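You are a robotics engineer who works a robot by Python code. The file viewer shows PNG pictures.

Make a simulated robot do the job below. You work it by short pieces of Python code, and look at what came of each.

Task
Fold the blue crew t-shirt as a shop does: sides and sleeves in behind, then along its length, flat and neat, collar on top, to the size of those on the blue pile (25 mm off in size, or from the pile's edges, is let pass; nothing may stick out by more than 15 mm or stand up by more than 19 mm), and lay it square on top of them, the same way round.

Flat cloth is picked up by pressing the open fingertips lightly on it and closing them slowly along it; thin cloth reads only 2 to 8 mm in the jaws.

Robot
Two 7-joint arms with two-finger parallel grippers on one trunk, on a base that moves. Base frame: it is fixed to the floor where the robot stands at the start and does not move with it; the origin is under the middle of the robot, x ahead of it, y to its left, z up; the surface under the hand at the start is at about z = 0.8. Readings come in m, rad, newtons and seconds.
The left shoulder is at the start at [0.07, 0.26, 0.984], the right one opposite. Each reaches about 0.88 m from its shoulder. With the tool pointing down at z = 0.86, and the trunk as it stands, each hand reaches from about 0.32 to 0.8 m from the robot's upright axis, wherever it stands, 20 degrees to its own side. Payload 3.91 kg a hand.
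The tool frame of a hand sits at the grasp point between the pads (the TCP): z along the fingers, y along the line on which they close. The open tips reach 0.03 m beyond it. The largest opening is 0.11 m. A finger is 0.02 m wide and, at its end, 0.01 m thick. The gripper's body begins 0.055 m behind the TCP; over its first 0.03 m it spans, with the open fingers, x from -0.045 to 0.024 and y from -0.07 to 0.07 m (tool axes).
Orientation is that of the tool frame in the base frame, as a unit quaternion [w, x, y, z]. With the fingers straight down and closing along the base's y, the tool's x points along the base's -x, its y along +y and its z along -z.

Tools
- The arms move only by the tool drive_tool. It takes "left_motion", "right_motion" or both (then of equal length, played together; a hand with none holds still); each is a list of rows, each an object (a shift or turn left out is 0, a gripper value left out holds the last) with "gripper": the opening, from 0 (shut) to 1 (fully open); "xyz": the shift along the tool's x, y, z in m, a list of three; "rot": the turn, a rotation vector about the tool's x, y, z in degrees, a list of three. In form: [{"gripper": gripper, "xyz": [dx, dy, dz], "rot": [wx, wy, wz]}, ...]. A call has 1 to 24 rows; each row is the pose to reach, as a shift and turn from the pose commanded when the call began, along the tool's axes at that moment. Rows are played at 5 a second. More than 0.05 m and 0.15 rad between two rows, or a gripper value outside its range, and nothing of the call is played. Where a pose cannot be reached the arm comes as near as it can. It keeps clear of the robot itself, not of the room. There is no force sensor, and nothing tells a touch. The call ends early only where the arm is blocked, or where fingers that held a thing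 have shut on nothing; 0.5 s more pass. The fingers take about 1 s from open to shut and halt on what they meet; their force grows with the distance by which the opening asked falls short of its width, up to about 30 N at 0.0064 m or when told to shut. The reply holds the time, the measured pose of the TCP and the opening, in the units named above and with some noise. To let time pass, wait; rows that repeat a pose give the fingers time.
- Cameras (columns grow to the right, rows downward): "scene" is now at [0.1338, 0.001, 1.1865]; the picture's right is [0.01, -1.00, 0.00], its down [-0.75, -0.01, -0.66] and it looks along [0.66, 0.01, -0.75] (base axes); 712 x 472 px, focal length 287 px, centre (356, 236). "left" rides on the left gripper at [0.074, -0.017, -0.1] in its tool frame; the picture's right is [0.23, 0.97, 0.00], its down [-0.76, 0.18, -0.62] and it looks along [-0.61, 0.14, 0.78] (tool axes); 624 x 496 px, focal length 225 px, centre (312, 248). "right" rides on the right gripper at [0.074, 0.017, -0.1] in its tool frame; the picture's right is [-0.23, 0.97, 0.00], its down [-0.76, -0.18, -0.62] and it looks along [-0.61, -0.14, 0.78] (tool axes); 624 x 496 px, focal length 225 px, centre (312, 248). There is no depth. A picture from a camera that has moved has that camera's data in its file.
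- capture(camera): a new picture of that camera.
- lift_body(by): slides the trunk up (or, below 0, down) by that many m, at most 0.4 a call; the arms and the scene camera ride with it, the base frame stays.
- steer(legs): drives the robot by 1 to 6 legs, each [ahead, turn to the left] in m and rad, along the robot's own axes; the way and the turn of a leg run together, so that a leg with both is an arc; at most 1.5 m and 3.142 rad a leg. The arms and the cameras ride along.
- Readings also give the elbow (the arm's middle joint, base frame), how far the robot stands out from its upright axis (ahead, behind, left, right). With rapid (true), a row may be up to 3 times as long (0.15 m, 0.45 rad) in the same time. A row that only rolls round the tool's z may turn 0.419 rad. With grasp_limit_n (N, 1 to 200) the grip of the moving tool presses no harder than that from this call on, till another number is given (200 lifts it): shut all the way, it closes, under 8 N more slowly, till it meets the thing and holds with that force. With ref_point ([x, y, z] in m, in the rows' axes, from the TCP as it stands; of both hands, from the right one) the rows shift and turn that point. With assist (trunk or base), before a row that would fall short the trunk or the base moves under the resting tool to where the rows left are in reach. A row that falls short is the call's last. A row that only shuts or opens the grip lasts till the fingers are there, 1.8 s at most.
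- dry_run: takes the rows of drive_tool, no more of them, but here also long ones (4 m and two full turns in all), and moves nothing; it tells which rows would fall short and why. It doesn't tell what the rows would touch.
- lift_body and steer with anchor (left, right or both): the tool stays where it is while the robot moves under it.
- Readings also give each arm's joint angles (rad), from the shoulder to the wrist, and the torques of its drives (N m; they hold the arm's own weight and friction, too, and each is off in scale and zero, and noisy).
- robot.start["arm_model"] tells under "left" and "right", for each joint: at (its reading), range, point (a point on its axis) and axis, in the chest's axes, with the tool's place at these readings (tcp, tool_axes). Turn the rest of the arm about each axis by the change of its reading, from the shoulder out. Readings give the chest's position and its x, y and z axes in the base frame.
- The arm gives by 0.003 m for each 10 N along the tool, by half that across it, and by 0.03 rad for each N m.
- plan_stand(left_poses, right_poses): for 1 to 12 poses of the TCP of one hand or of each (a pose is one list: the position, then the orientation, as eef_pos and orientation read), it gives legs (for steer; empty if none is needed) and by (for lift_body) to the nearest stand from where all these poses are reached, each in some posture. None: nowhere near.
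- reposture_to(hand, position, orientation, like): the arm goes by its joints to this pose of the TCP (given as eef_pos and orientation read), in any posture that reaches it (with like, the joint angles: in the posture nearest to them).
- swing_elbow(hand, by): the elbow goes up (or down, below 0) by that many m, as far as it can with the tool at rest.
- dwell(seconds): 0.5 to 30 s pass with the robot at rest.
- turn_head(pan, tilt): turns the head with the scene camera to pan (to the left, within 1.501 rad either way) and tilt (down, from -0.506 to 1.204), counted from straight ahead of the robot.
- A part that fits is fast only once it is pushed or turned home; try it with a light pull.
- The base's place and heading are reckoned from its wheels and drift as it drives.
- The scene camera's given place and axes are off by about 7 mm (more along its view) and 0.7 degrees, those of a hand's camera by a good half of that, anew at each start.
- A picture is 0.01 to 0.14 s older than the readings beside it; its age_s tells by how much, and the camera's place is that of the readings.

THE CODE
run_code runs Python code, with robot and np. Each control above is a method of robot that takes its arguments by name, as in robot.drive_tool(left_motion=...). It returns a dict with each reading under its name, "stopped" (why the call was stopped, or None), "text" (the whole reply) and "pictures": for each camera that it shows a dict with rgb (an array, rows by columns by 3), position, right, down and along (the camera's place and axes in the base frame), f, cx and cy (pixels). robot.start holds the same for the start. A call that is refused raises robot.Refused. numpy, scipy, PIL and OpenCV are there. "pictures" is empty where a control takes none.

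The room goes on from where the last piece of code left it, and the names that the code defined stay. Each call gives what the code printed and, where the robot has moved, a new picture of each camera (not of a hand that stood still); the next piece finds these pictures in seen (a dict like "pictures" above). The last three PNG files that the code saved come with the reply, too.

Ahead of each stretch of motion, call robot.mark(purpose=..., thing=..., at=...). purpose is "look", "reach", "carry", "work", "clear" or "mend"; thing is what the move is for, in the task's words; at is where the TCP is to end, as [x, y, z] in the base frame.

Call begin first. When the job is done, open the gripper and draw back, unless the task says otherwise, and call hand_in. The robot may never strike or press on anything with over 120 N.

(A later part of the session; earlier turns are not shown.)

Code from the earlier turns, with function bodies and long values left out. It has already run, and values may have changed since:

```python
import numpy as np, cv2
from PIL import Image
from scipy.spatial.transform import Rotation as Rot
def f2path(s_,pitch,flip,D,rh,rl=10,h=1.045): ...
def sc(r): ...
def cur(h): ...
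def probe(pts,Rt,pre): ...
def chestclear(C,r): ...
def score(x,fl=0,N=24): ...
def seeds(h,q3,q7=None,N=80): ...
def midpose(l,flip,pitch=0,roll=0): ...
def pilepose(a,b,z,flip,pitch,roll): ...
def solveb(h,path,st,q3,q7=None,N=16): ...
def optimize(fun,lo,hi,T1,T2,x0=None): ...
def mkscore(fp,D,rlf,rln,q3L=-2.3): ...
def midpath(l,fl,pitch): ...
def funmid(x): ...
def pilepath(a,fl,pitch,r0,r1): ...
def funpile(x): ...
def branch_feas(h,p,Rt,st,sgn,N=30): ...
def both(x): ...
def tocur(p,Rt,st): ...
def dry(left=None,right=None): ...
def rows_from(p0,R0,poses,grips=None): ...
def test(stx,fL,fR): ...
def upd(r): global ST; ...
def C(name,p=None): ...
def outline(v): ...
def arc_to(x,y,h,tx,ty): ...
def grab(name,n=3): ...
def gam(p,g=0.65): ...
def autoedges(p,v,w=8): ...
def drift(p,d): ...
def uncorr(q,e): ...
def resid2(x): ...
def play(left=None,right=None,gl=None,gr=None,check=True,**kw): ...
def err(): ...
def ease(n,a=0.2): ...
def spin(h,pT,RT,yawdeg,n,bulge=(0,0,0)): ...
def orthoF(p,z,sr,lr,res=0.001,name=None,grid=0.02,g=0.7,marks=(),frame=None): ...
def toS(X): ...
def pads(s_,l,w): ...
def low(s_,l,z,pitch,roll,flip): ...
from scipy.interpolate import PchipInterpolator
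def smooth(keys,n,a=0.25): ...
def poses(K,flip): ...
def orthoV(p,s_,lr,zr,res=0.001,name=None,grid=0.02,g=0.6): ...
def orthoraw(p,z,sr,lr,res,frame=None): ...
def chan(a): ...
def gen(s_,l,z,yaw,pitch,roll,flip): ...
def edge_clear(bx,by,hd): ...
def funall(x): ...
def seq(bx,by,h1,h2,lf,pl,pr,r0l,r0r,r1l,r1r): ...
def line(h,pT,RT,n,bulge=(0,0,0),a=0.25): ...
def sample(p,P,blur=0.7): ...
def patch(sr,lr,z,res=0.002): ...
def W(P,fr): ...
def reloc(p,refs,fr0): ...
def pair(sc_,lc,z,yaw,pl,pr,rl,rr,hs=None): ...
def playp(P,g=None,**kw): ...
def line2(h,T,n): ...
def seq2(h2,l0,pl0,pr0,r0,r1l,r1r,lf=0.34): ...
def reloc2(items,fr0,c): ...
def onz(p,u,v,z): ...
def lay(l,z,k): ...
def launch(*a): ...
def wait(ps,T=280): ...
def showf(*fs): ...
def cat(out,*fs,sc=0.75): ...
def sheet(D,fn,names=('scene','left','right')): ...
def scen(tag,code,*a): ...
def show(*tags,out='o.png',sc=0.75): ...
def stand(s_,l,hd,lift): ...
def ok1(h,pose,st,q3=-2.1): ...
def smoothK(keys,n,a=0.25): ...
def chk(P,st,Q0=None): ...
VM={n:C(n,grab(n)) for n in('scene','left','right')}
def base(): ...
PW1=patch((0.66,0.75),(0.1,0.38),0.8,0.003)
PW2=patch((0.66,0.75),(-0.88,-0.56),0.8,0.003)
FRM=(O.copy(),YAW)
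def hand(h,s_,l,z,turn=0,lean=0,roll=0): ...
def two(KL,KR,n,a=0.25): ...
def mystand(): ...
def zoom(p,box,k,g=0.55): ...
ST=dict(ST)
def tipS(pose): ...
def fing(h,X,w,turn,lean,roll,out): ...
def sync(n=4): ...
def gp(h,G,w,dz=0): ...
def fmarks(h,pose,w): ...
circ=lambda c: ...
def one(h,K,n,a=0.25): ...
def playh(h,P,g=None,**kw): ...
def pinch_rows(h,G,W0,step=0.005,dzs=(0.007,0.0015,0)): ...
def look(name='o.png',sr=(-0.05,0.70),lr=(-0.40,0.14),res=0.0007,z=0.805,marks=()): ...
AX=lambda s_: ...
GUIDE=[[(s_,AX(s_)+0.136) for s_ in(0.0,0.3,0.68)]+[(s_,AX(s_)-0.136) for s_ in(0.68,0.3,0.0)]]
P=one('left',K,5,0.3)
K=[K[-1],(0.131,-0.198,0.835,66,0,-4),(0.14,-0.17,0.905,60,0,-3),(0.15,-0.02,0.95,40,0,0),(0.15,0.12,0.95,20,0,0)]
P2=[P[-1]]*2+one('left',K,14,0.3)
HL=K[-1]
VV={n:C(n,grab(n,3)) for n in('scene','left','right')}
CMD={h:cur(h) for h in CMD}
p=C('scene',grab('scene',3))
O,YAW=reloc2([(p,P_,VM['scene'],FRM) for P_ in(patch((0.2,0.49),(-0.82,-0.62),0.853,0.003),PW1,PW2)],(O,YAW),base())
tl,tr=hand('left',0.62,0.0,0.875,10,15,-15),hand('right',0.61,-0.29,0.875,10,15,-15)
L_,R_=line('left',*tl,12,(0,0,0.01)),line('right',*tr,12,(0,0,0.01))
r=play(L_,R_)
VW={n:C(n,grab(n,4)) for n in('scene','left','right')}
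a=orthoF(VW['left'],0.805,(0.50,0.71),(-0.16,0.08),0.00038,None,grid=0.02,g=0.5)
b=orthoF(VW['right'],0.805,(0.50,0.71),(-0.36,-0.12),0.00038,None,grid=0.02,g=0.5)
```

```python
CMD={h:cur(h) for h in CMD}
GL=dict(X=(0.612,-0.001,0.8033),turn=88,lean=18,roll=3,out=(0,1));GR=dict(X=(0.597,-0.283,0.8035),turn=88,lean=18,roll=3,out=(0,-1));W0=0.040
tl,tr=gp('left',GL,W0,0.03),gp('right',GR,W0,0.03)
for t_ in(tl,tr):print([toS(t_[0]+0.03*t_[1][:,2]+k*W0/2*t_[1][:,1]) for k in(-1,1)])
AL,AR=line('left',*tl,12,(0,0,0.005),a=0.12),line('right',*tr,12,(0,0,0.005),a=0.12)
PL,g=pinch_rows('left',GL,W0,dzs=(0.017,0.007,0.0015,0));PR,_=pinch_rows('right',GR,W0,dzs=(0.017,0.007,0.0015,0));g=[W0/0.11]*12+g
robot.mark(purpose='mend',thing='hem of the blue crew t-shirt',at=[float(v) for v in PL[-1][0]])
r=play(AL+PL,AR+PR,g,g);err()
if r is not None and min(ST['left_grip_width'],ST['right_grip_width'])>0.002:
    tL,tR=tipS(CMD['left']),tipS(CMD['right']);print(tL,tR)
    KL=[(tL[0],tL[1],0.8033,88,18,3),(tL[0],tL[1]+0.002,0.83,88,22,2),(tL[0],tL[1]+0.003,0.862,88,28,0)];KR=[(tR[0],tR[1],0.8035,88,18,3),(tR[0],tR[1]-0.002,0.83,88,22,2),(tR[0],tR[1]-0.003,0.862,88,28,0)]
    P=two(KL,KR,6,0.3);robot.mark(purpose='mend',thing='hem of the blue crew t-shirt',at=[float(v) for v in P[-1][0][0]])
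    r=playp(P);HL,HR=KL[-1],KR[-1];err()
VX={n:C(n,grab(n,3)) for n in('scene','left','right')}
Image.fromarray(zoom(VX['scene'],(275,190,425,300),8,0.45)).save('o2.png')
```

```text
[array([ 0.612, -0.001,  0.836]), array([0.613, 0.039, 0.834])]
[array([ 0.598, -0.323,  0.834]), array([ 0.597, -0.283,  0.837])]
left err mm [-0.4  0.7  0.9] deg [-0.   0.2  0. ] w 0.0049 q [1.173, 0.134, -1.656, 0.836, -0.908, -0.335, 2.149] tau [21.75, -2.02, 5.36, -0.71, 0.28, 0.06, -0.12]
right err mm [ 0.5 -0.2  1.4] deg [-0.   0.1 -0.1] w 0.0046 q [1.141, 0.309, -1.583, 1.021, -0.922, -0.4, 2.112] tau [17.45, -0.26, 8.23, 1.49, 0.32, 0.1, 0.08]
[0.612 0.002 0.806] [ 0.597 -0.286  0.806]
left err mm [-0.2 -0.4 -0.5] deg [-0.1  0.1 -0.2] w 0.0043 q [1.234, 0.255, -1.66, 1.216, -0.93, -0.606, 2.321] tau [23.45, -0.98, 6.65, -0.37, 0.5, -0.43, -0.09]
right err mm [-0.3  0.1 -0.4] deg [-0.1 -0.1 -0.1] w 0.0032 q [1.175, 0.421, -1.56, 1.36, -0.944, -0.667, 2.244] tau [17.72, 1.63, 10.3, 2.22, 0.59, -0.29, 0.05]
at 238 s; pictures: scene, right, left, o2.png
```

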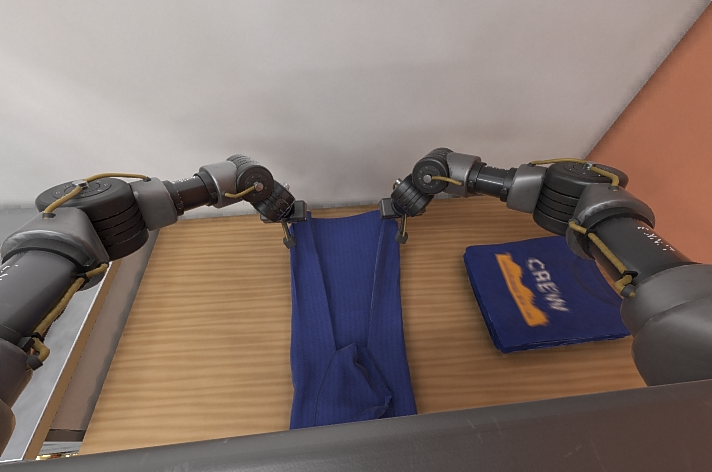

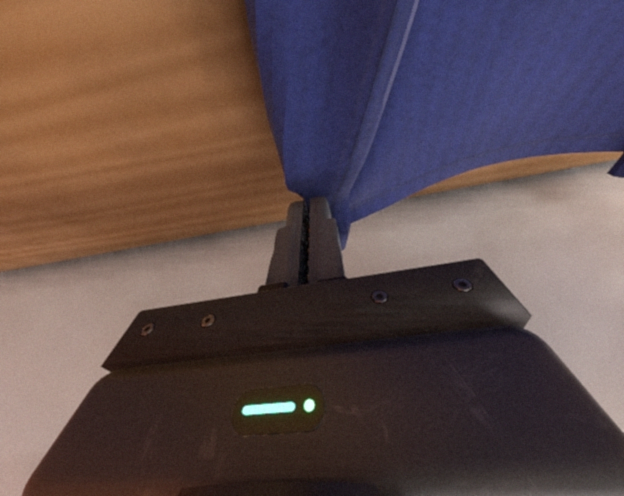

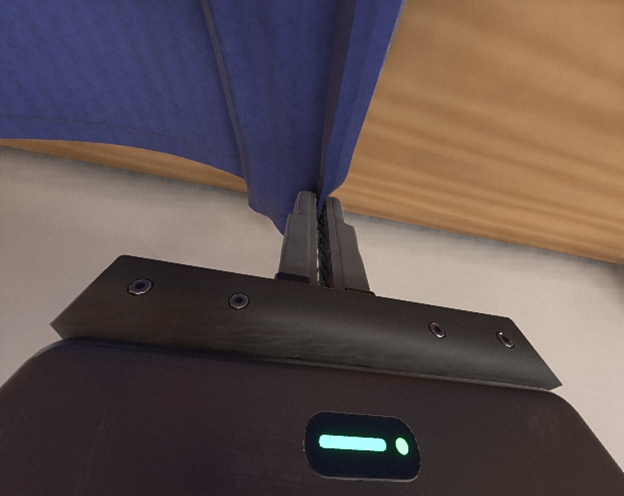

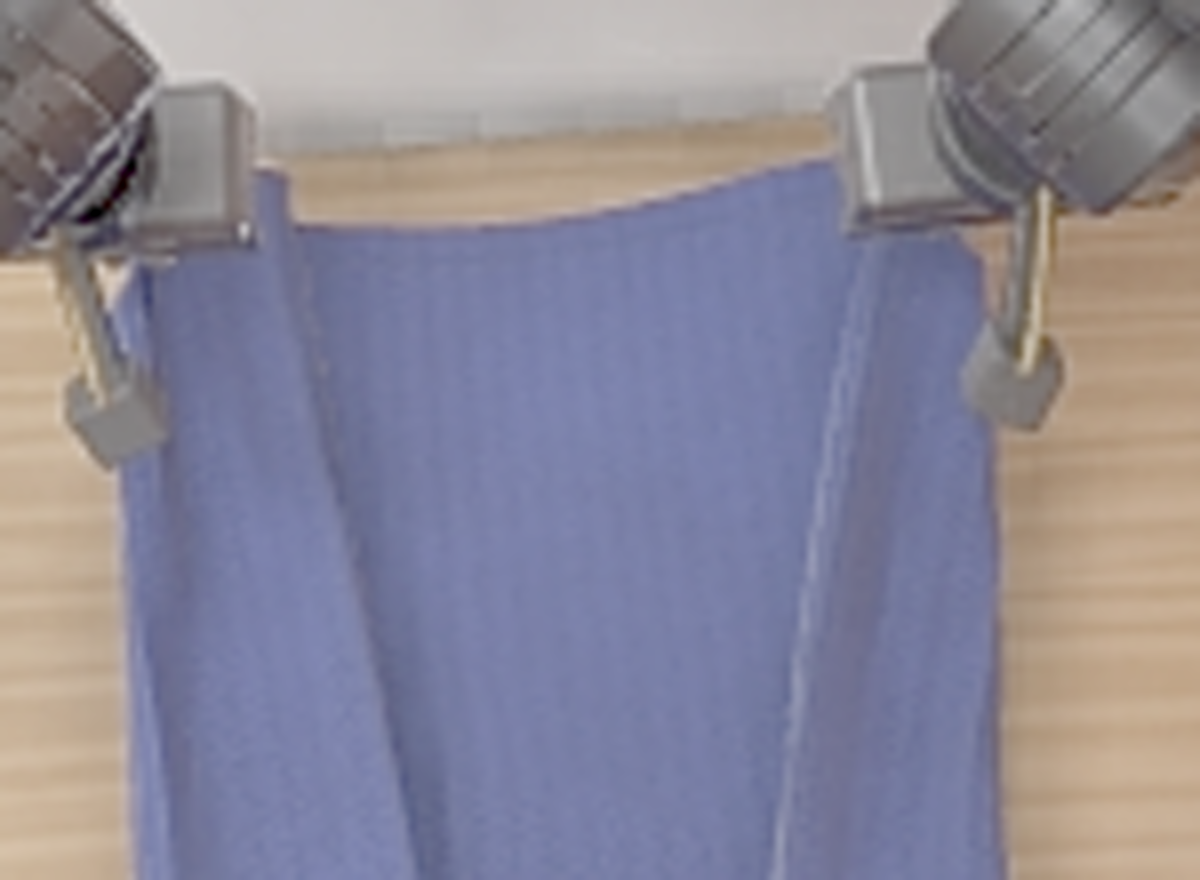

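```python
sL,sR=HL[0],HR[0]
KL=[HL,(sL,0.009,0.838,88,24,0),(sL,0.012,0.814,88,19,0)];KR=[HR,(sR,-0.294,0.838,88,24,0),(sR,-0.298,0.814,88,19,0)]
P=two(KL,KR,5,0.3)
KL=[KL[-1],(sL,0.002,0.830,88,19,0),(sL,-0.018,0.842,88,19,0),(sL,-0.037,0.836,88,19,0),(sL,-0.028,0.816,88,19,0)]
KR=[KR[-1],(sR,-0.283,0.838,88,19,0),(sR,-0.245,0.85,88,19,0),(sR,-0.208,0.84,88,19,0),(sR,-0.216,0.816,88,19,0)]
P+=[(hand('left',*a),hand('right',*b)) for a,b in zip(PchipInterpolator(np.linspace(0,1,5),np.array(KL))(ease(11,0.2)),PchipInterpolator(np.linspace(0,1,5),np.array(KR))(ease(11,0.2)))]
robot.mark(purpose='mend',thing='sides of the blue crew t-shirt',at=[float(v) for v in P[-1][0][0]])
r=playp(P);HL,HR=KL[-1],KR[-1];err()
VY={n:C(n,grab(n,3)) for n in('scene','left','right')}
orthoF(VY['scene'],0.805,(0.1,0.71),(-0.38,0.12),0.0007,'o.png',grid=0.02,g=0.5,marks=GUIDE);
```

```text
left err mm [-0.6 -0.5  0.1] deg [ 0.   0.2 -0.4] w 0.0043 q [1.196, 0.047, -1.669, 0.806, -0.958, -0.396, 2.196] tau [24.12, -1.42, 5.64, -0.45, 0.49, -0.27, -0.2]
right err mm [-0.5 -0.4 -0.3] deg [-0.1  0.1 -0.3] w 0.0032 q [1.162, 0.143, -1.59, 0.955, -0.991, -0.494, 2.208] tau [18.36, -0.96, 8.5, 1.93, 0.48, -0.16, 0.03]
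at 242 s; pictures: scene, right, left, o.png
```

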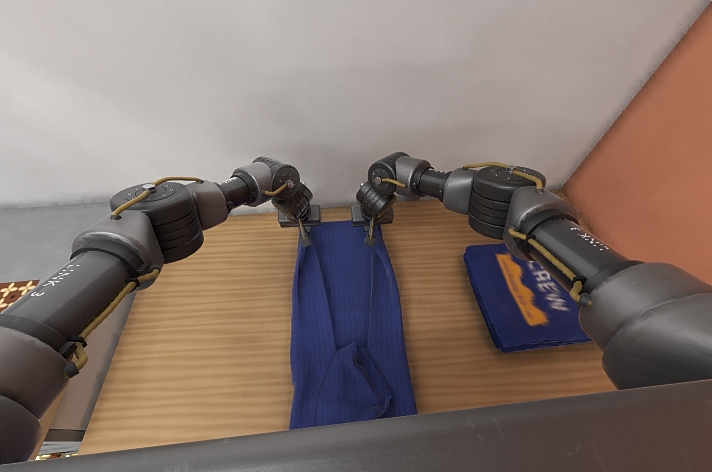

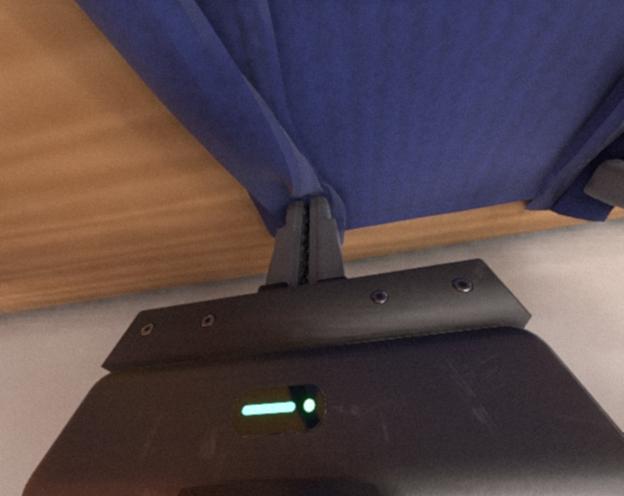

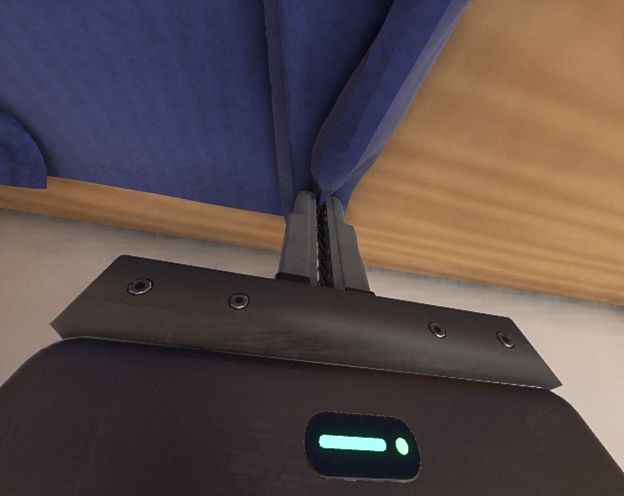

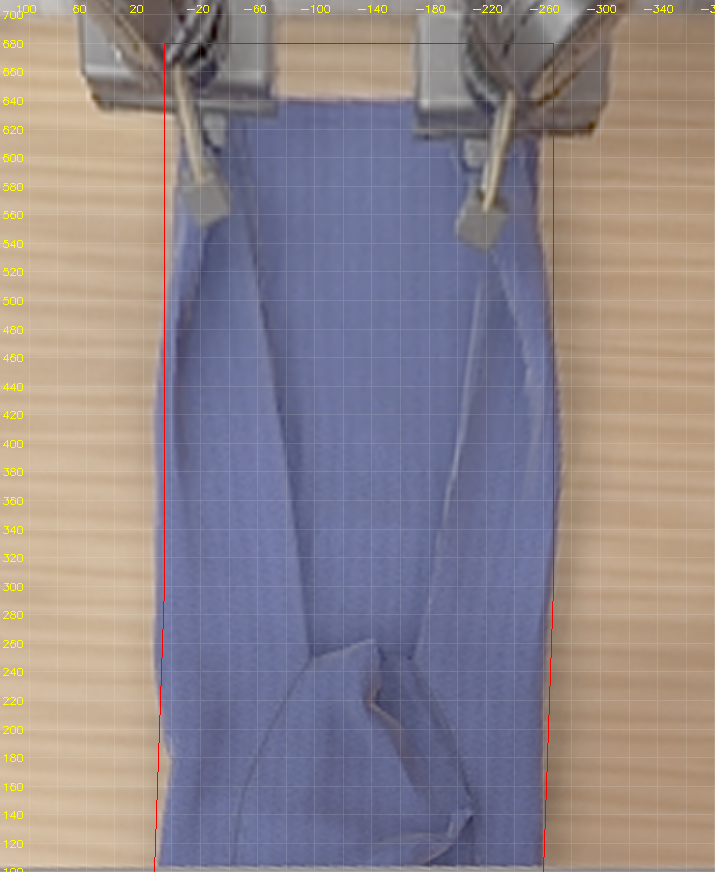

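```python
a=orthoF(VY['left'],0.803,(0.50,0.71),(-0.22,0.04),0.0004,None,grid=0.02,g=0.45);b=orthoF(VY['right'],0.803,(0.50,0.71),(-0.30,-0.04),0.0004,None,grid=0.02,g=0.45)
Image.fromarray(np.hstack([a,b])).save('o.png')
def ce(a):
    g=a.astype(float);m=(g[...,2]>g[...,0]*1.25);lo,hi=np.percentile(g[...,2][m],[1,99.5]);return np.clip((g-lo*np.array([0.6,0.62,0.85]))*255/(hi-lo*0.85)*0.9,0,255).astype(np.uint8)
Image.fromarray(np.vstack([ce(zoom(VY['left'],(0,60,420,250),3,0.6)),ce(zoom(VY['right'],(204,60,624,250),3,0.6))])).save('o2.png')
Image.fromarray(np.vstack([ce(zoom(VX['left'],(0,60,420,250),3,0.6)),ce(zoom(VX['right'],(204,60,624,250),3,0.6))])).save('o3.png')
```

```text
at 242 s; pictures: o.png, o2.png, o3.png
```

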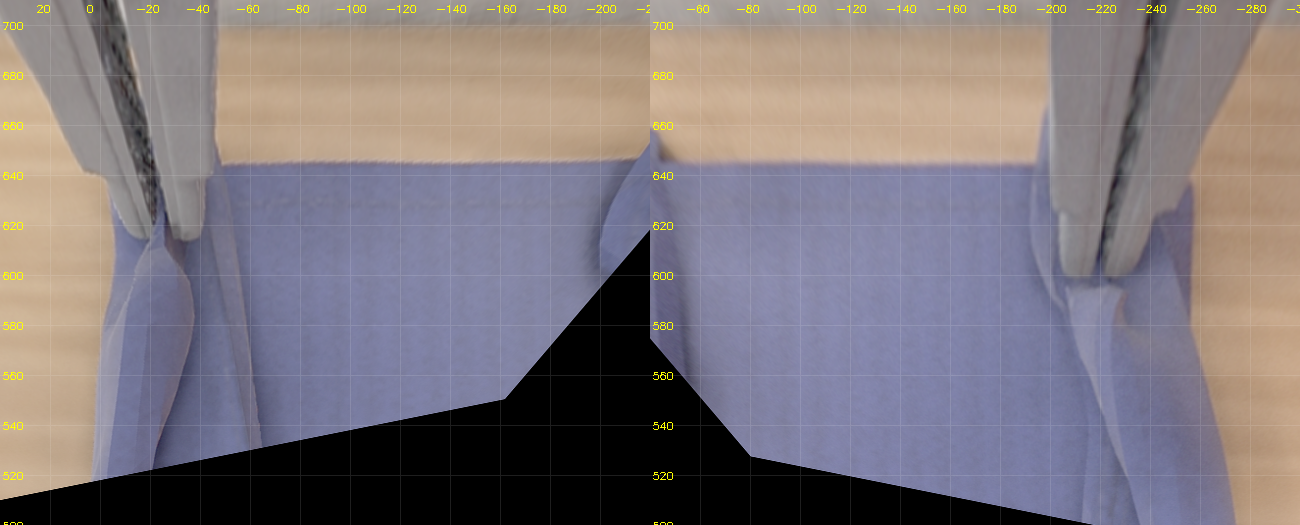

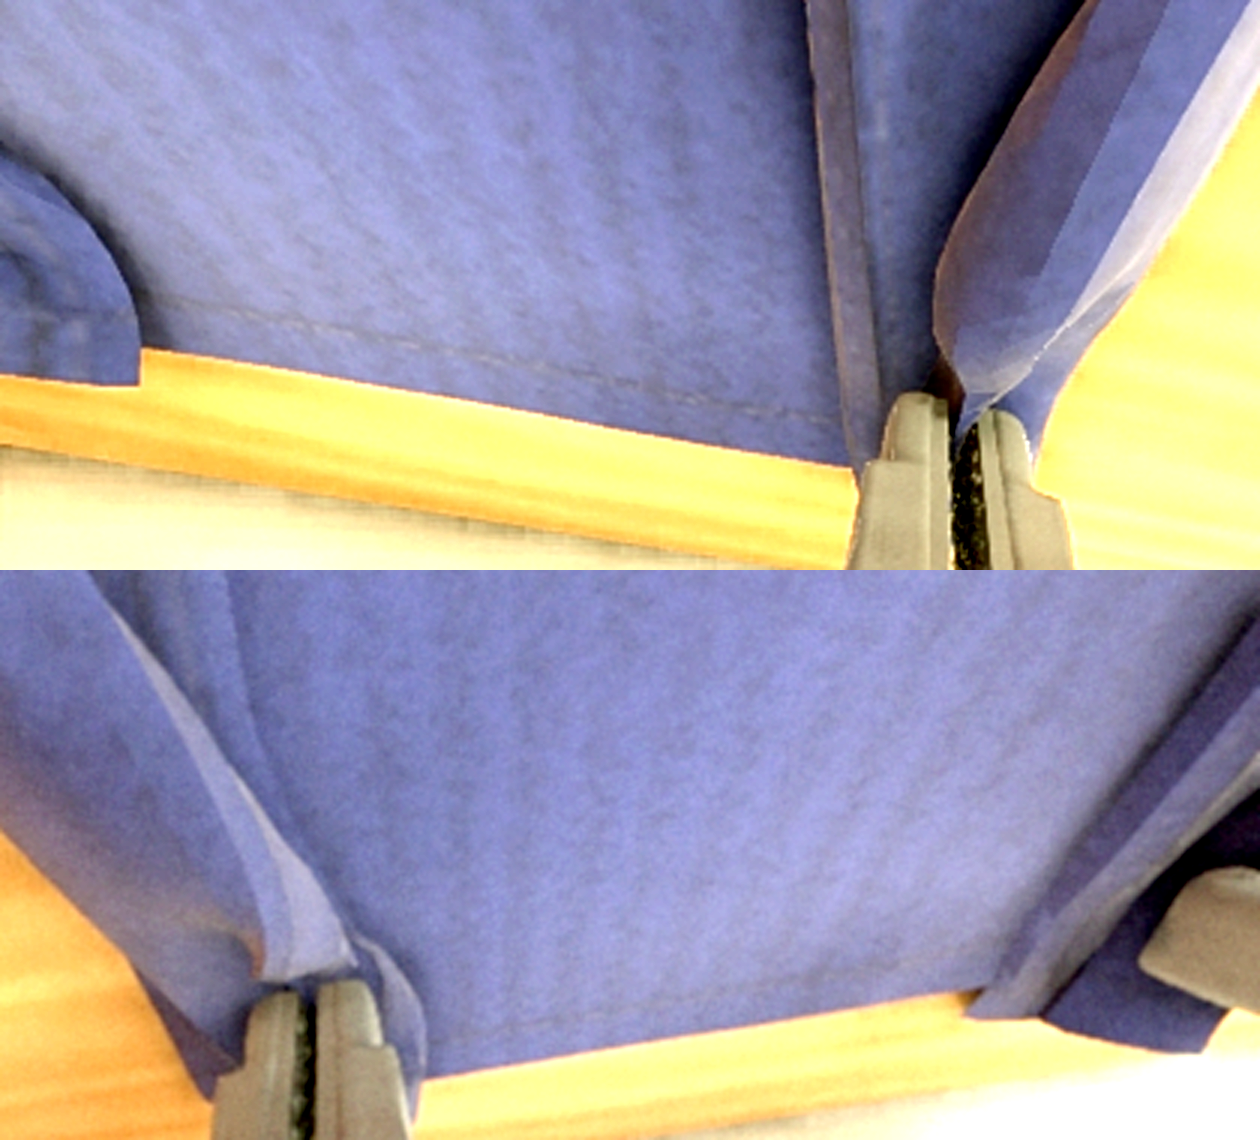

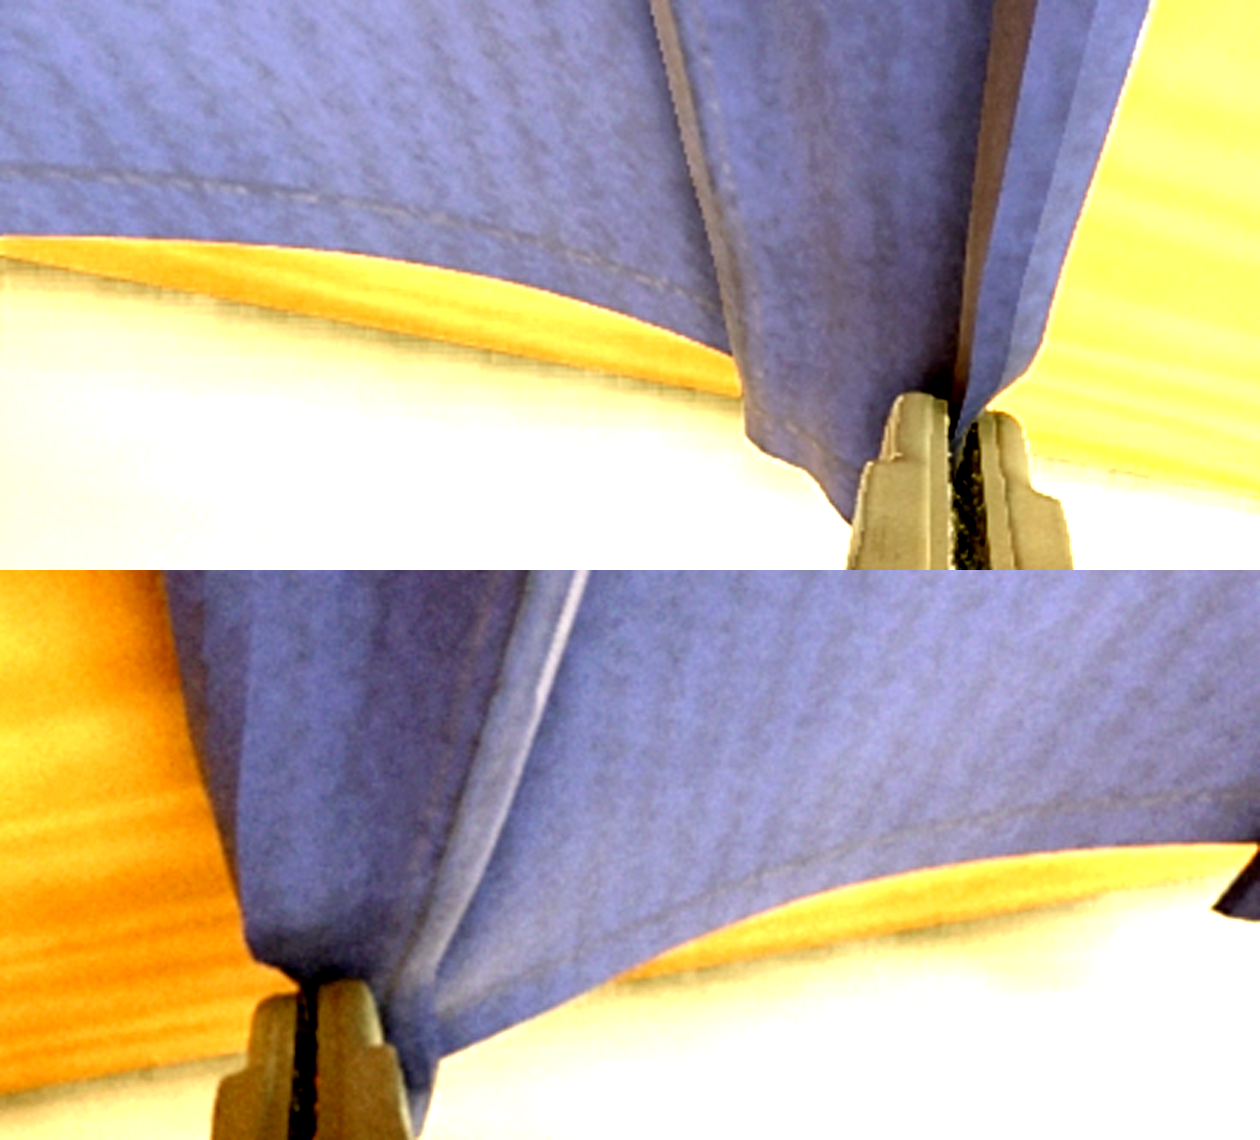

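```python
def pch(K,n,a=0.2):return PchipInterpolator(np.linspace(0,1,len(K)),np.array(K,float))(ease(n,a))
KL=[HL,(sL-0.003,-0.035,0.86,88,19,10),(sL-0.006,-0.065,0.888,88,19,18),(sL-0.006,-0.09,0.876,88,19,20),(sL-0.003,-0.068,0.845,88,19,16),(sL,-0.034,0.817,88,19,12)]
KR0=[HR,(sR,-0.222,0.82,88,19,12)]
KR=[KR0[-1],(sR-0.002,-0.212,0.855,88,19,15),(sR-0.005,-0.188,0.875,88,19,19),(sR-0.005,-0.166,0.864,88,19,20),(sR-0.002,-0.188,0.838,88,19,16),(sR,-0.22,0.817,88,19,10)]
PL=[hand('left',*k) for k in pch(KL,13)];PR=[hand('right',*k) for k in pch(KR0,5)];PR+=[PR[-1]]*6+[hand('right',*k) for k in pch(KR,13)];PL+=[PL[-1]]*11
print(len(PL),len(PR),dry(PL,PR))
robot.mark(purpose='mend',thing='sides of the blue crew t-shirt',at=[float(v) for v in PL[-1][0]])
r=play(PL,PR);HL,HR=KL[-1],KR[-1];err()
VZ={n:C(n,grab(n,3)) for n in('scene','left','right')}
orthoF(VZ['scene'],0.805,(0.1,0.71),(-0.38,0.12),0.0007,'o.png',grid=0.02,g=0.5,marks=GUIDE);
```

```text
24 24 every row is in reach
left err mm [-0.5 -0.3 -0.2] deg [-0.1 -0.1 -0.1] w 0.0043 q [1.162, 0.169, -1.618, 0.923, -0.826, -0.283, 2.182] tau [23.25, -1.48, 6.11, -0.32, 0.62, -0.03, -0.04]
right err mm [-0.6 -0.5  0. ] deg [-0.1 -0.2 -0.2] w 0.0029 q [1.117, 0.26, -1.517, 1.051, -0.887, -0.403, 2.149] tau [17.84, 0.28, 8.56, 2.14, 0.66, 0.05, 0.02]
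at 247 s; pictures: scene, right, left, o.png
```

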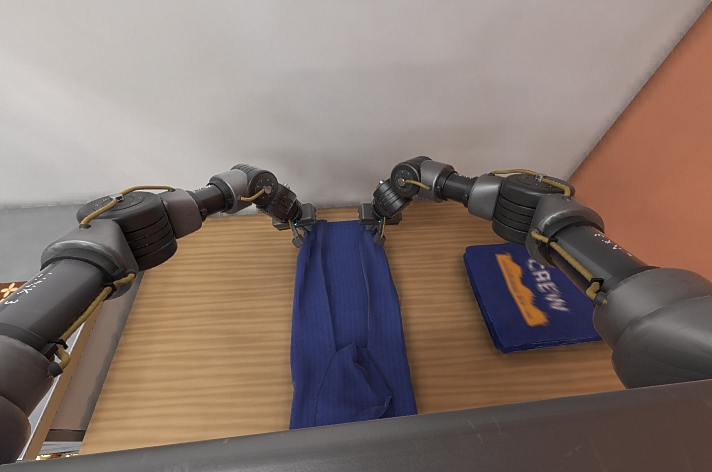

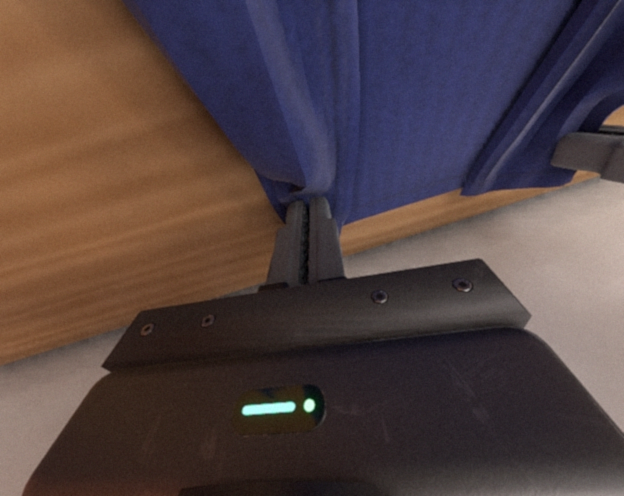

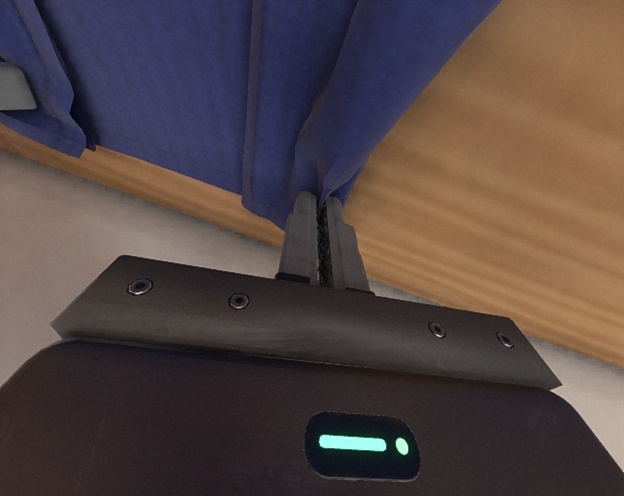

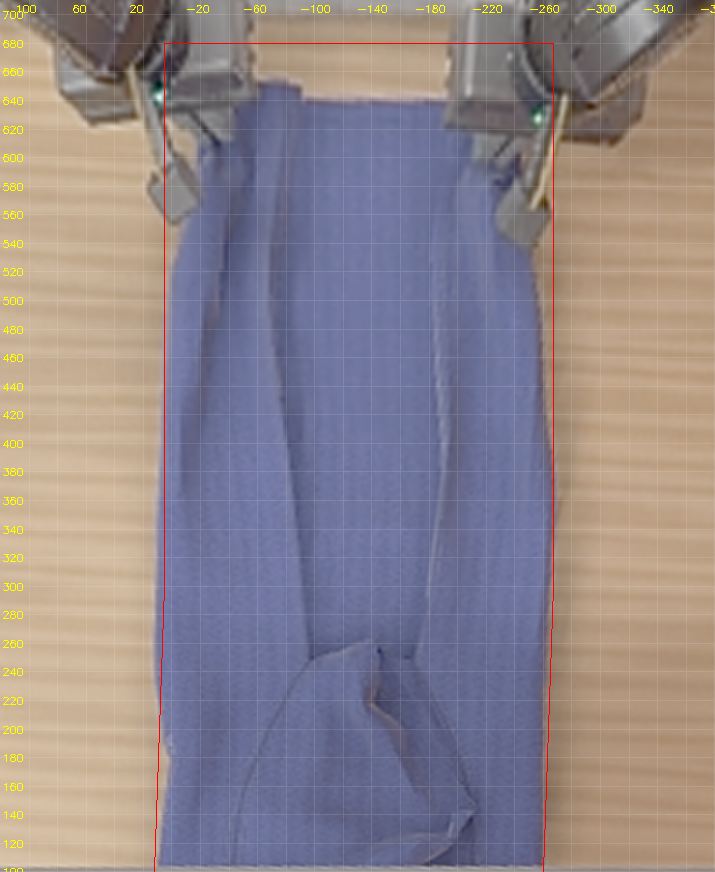

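```python
KL=[HL,(sL,-0.027,0.815,88,19,8)];KR=[HR,(sR,-0.227,0.815,88,19,8)]
P=two(KL,KR,2,0.5);P+=[P[-1]]*2
KL=[KL[-1],(sL-0.004,-0.024,0.845,88,19,8),(0.56,0.01,0.90,70,14,4),(0.45,0.07,0.94,40,6,0),(0.37,0.10,0.95,20,0,0)]
KR=[KR[-1],(sR-0.004,-0.23,0.845,88,19,8),(0.55,-0.265,0.90,70,14,4),(0.445,-0.32,0.94,40,6,0),(0.37,-0.35,0.95,20,0,0)]
P+=two(KL,KR,15,0.3)
robot.mark(purpose='mend',thing='sides of the blue crew t-shirt',at=[float(v) for v in P[-1][0][0]])
r=playp(P,[0,0,0.13,0.26]+[0.36]*15);HL,HR=KL[-1],KR[-1];err()
WA={n:C(n,grab(n,3)) for n in('scene','left','right')}
orthoF(WA['scene'],0.805,(0.1,0.71),(-0.38,0.12),0.0007,'o.png',grid=0.02,g=0.5,marks=GUIDE);
```

```text
Traceback (most recent call last):
  File "code129", line 7, in <module>
    r=playp(P,[0,0,0.13,0.26]+[0.36]*15);HL,HR=KL[-1],KR[-1];err()
  File "code66", line 6, in playp
    def playp(P,g=None,**kw):return play([p[0] for p in P],[p[1] for p in P],g,g,**kw)
                                    ~~~~^^^^^^^^^^^^^^^^^^^^^^^^^^^^^^^^^^^^^^^^^^^^^^
  File "code38", line 13, in play
    r=upd(robot.drive_tool(**args,**kw))
          ~~~~~~~~~~~~~~~~^^^^^^^^^^^^^
Refused: row 9 steps farther than a row can; nothing moved
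at 247 s; pictures: scene
```

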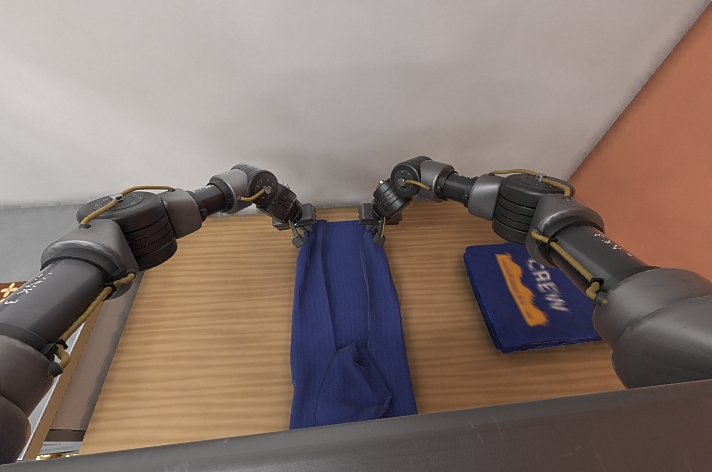

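```python
KL=[HL,(sL,-0.027,0.815,88,19,8)];KR=[HR,(sR,-0.227,0.815,88,19,8)]
P=two(KL,KR,2,0.5);P+=[P[-1]]*2
KL=[KL[-1],(sL-0.004,-0.024,0.845,85,19,8),(0.56,0.005,0.90,60,14,4),(0.45,0.05,0.94,22,6,0),(0.37,0.07,0.95,0,0,0)]
KR=[KR[-1],(sR-0.004,-0.23,0.845,85,19,8),(0.55,-0.26,0.90,60,14,4),(0.445,-0.305,0.94,22,6,0),(0.37,-0.325,0.95,0,0,0)]
P+=two(KL,KR,18,0.2)
def steps(P):return [(round(np.linalg.norm(b[0]-a[0]),3),round(Rot.from_matrix(a[1].T@b[1]).magnitude(),3)) for a,b in zip(P[:-1],P[1:])]
print(np.max(steps([p[0] for p in P]),0))
r=playp(P,[0,0,0.13,0.26]+[0.36]*18);HL,HR=KL[-1],KR[-1];err()
WA={n:C(n,grab(n,3)) for n in('scene','left','right')}
orthoF(WA['scene'],0.805,(0.1,0.71),(-0.38,0.12),0.0007,'o.png',grid=0.02,g=0.5,marks=GUIDE);
```

```text
[0.022 0.142]
left err mm [-0.5  0.  -0.4] deg [ 0.1 -0.2 -0.1] w 0.0394 q [1.599, 0.457, -1.939, 2.075, -1.246, -0.15, 1.588] tau [19.26, 0.26, 6.99, -1.36, -0.01, 0.04, -0.06]
right err mm [-0.1  0.1  0. ] deg [-0.3 -0.2 -0.1] w 0.04 q [1.63, 0.532, -1.99, 2.096, -1.211, -0.15, 1.529] tau [15.08, -0.89, 9.58, 0.55, -0.11, 0.15, 0.02]
at 253 s; pictures: scene, right, left, o.png
```

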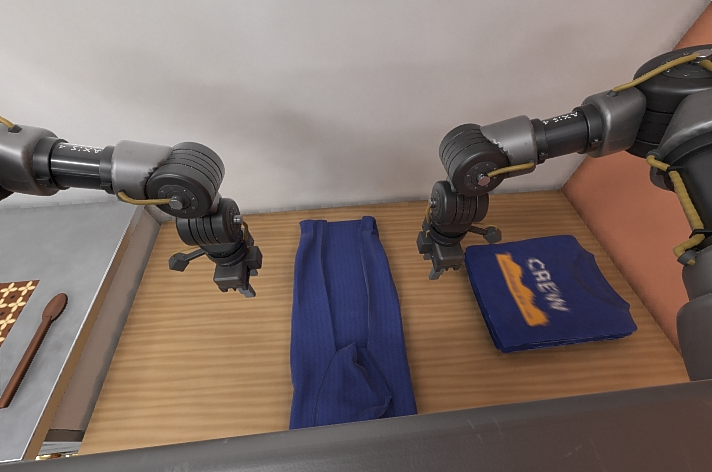

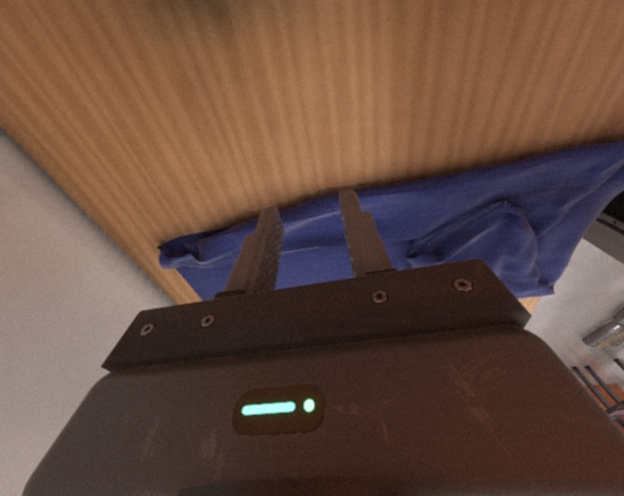

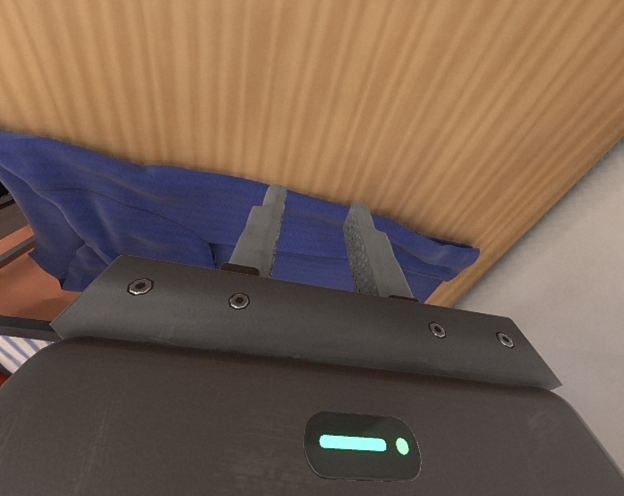

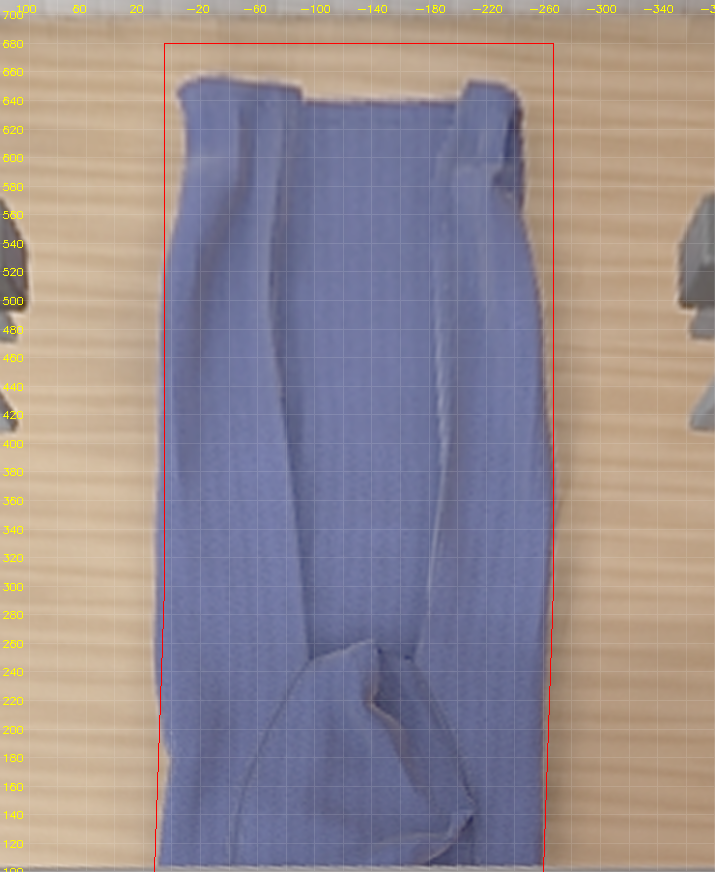

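```python
Image.fromarray(np.vstack([ce(zoom(WA['left'],(330,190,500,310),7.4,0.6)),ce(zoom(WA['right'],(130,190,300,310),7.4,0.6))])).save('o.png')
Image.fromarray(ce(zoom(WA['scene'],(285,208,405,300),10,0.6))).save('o2.png')
```

```text
at 253 s; pictures: o.png, o2.png
```

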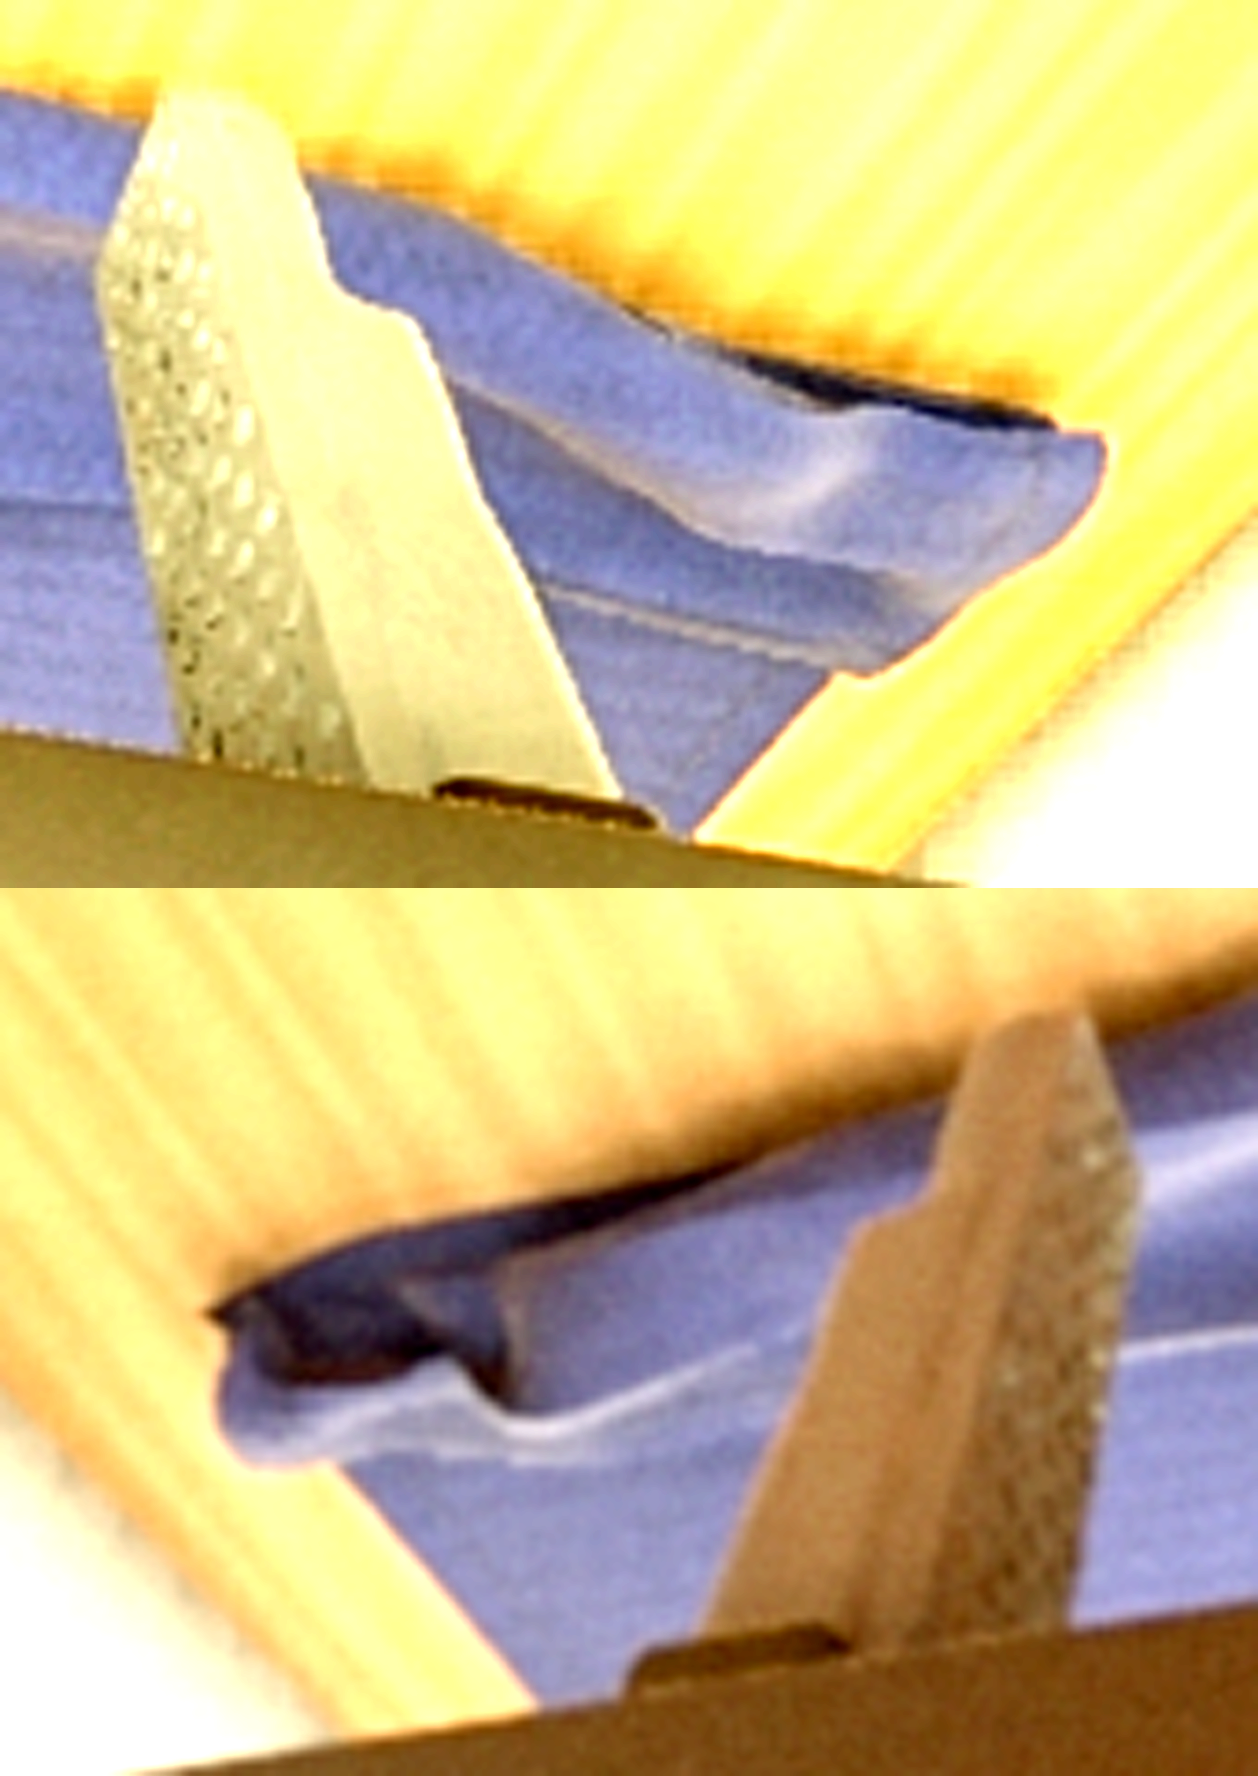

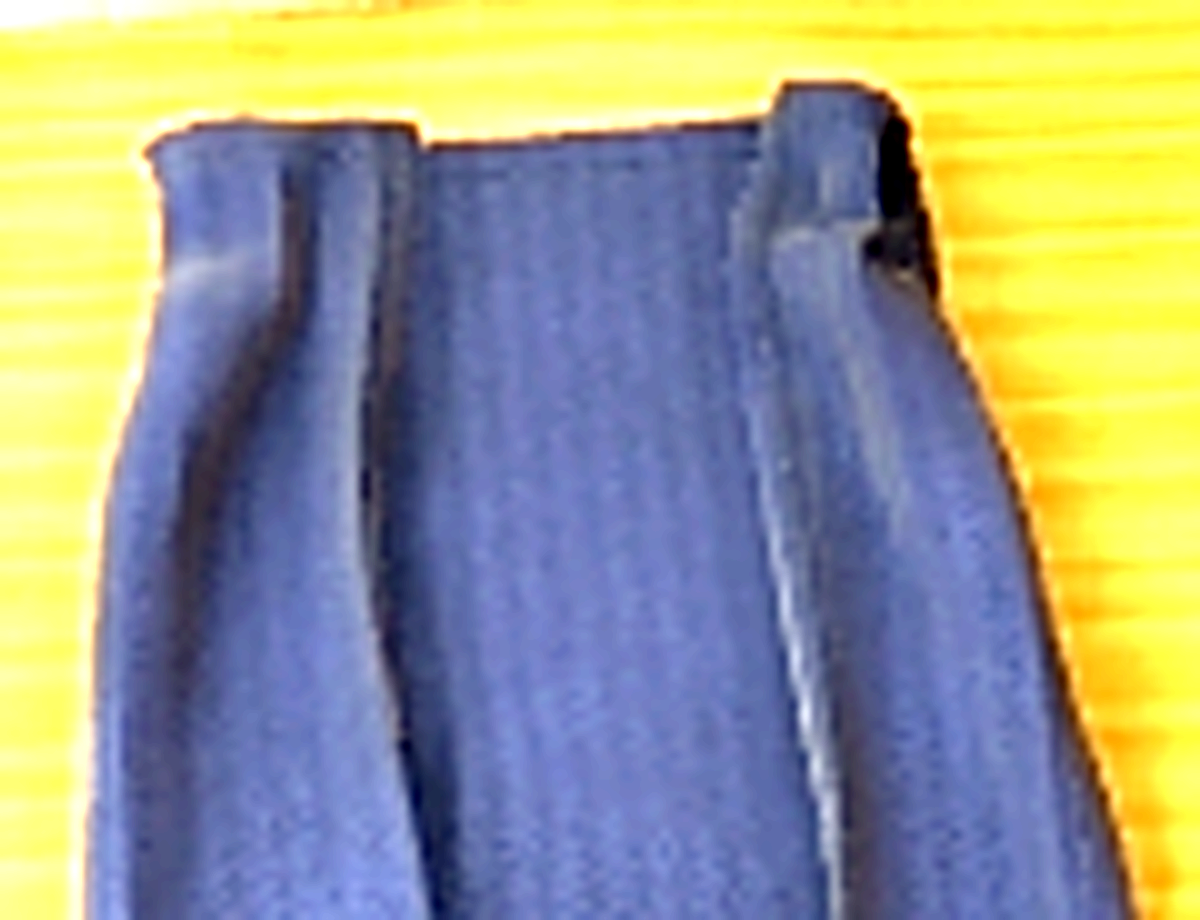

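```python
CMD={h:cur(h) for h in CMD}
GL=dict(X=(0.618,-0.062,0.8043),turn=-88,lean=-19,roll=0,out=(0,-1));GR=dict(X=(0.600,-0.216,0.8065),turn=-88,lean=-19,roll=4,out=(0,1));W0=0.040
tl,tr=gp('left',GL,W0,0.045),gp('right',GR,W0,0.045)
for t_ in(tl,tr):print([toS(t_[0]+0.03*t_[1][:,2]+k*W0/2*t_[1][:,1]) for k in(-1,1)])
print(dry([tl],[tr]))
for rl in(-8,-14,-20):
    print(rl,dry([hand('left',0.618,-0.08,0.815,-88,-19,rl)],[hand('right',0.60,-0.194,0.815,-88,-19,rl)])[:200])
print(dry([gp('left',GL,W0)],[hand('right',0.58,-0.28,0.86,-88,-19,0)]),dry([hand('left',0.60,-0.0,0.875,-88,-19,-10)],[gp('right',GR,W0)]))
```

```text
[array([ 0.618, -0.062,  0.853]), array([ 0.619, -0.102,  0.853])]
[array([ 0.601, -0.176,  0.852]), array([ 0.6  , -0.216,  0.855])]
left hand would fall short: row 1 (row 1: the arm would meet the other arm; short by 0.017 m and 0.087 rad; another posture of the arm reaches the last pose; with assist the robot looks for a place from which the rows are in reach)
-8 every row is in reach
-14 every row is in reach
-20 every row is in reach
every row is in reach every row is in reach
at 253 s; pictures: scene
```

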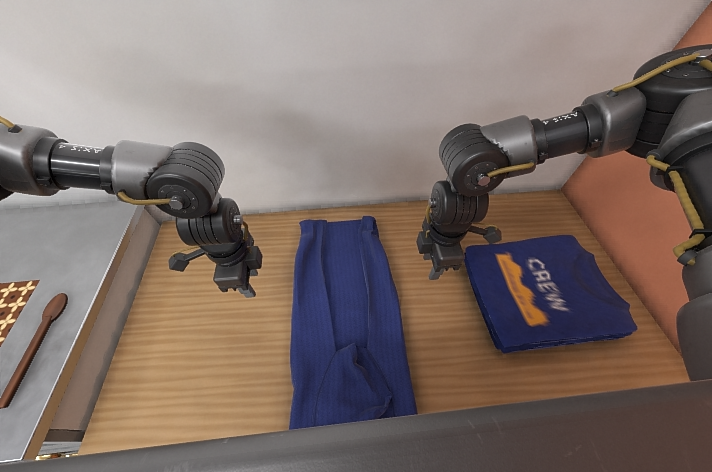

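```python
tl=gp('left',GL,W0,0.035);tr=hand('right',0.59,-0.265,0.865,-88,-19,-6)
L_,R_=line('left',*tl,16,(0,0,0.015),a=0.15),line('right',*tr,16,(0,0,0.015),a=0.15);print(np.max(steps(L_),0))
robot.mark(purpose='mend',thing='left side of the blue crew t-shirt',at=[float(v) for v in gp('left',GL,W0)[0]])
r=play(L_,R_,[W0/0.11]*16,[W0/0.11]*16);err()
WB={n:C(n,grab(n,4)) for n in('scene','left','right')}
a=orthoF(WB['left'],0.806,(0.52,0.68),(-0.16,0.04),0.00032,None,grid=0.02,g=0.45,marks=fmarks('left',tl,W0));b=orthoF(WB['right'],0.806,(0.52,0.68),(-0.30,-0.10),0.00032,None,grid=0.02,g=0.45,marks=fmarks('right',gp('right',GR,W0),W0))
Image.fromarray(np.hstack([a,b])).save('o.png')
```

```text
[0.023 0.109]
left err mm [-0.2 -0.6 -0.4] deg [ 0.1  0.4 -0.2] w 0.0394 q [1.342, -0.188, -2.133, 0.667, -0.895, -0.033, -0.539] tau [23.78, -2.48, 4.2, -2.94, 0.26, -0.25, -0.11]
right err mm [-0.4 -0.  -0.8] deg [0.2 0.1 0.4] w 0.04 q [1.499, 0.267, -2.175, 1.318, -0.712, -0.175, -0.436] tau [19.52, -0.02, 8.54, -0.3, 0.46, -0.22, 0.06]
at 257 s; pictures: scene, right, left, o.png
```

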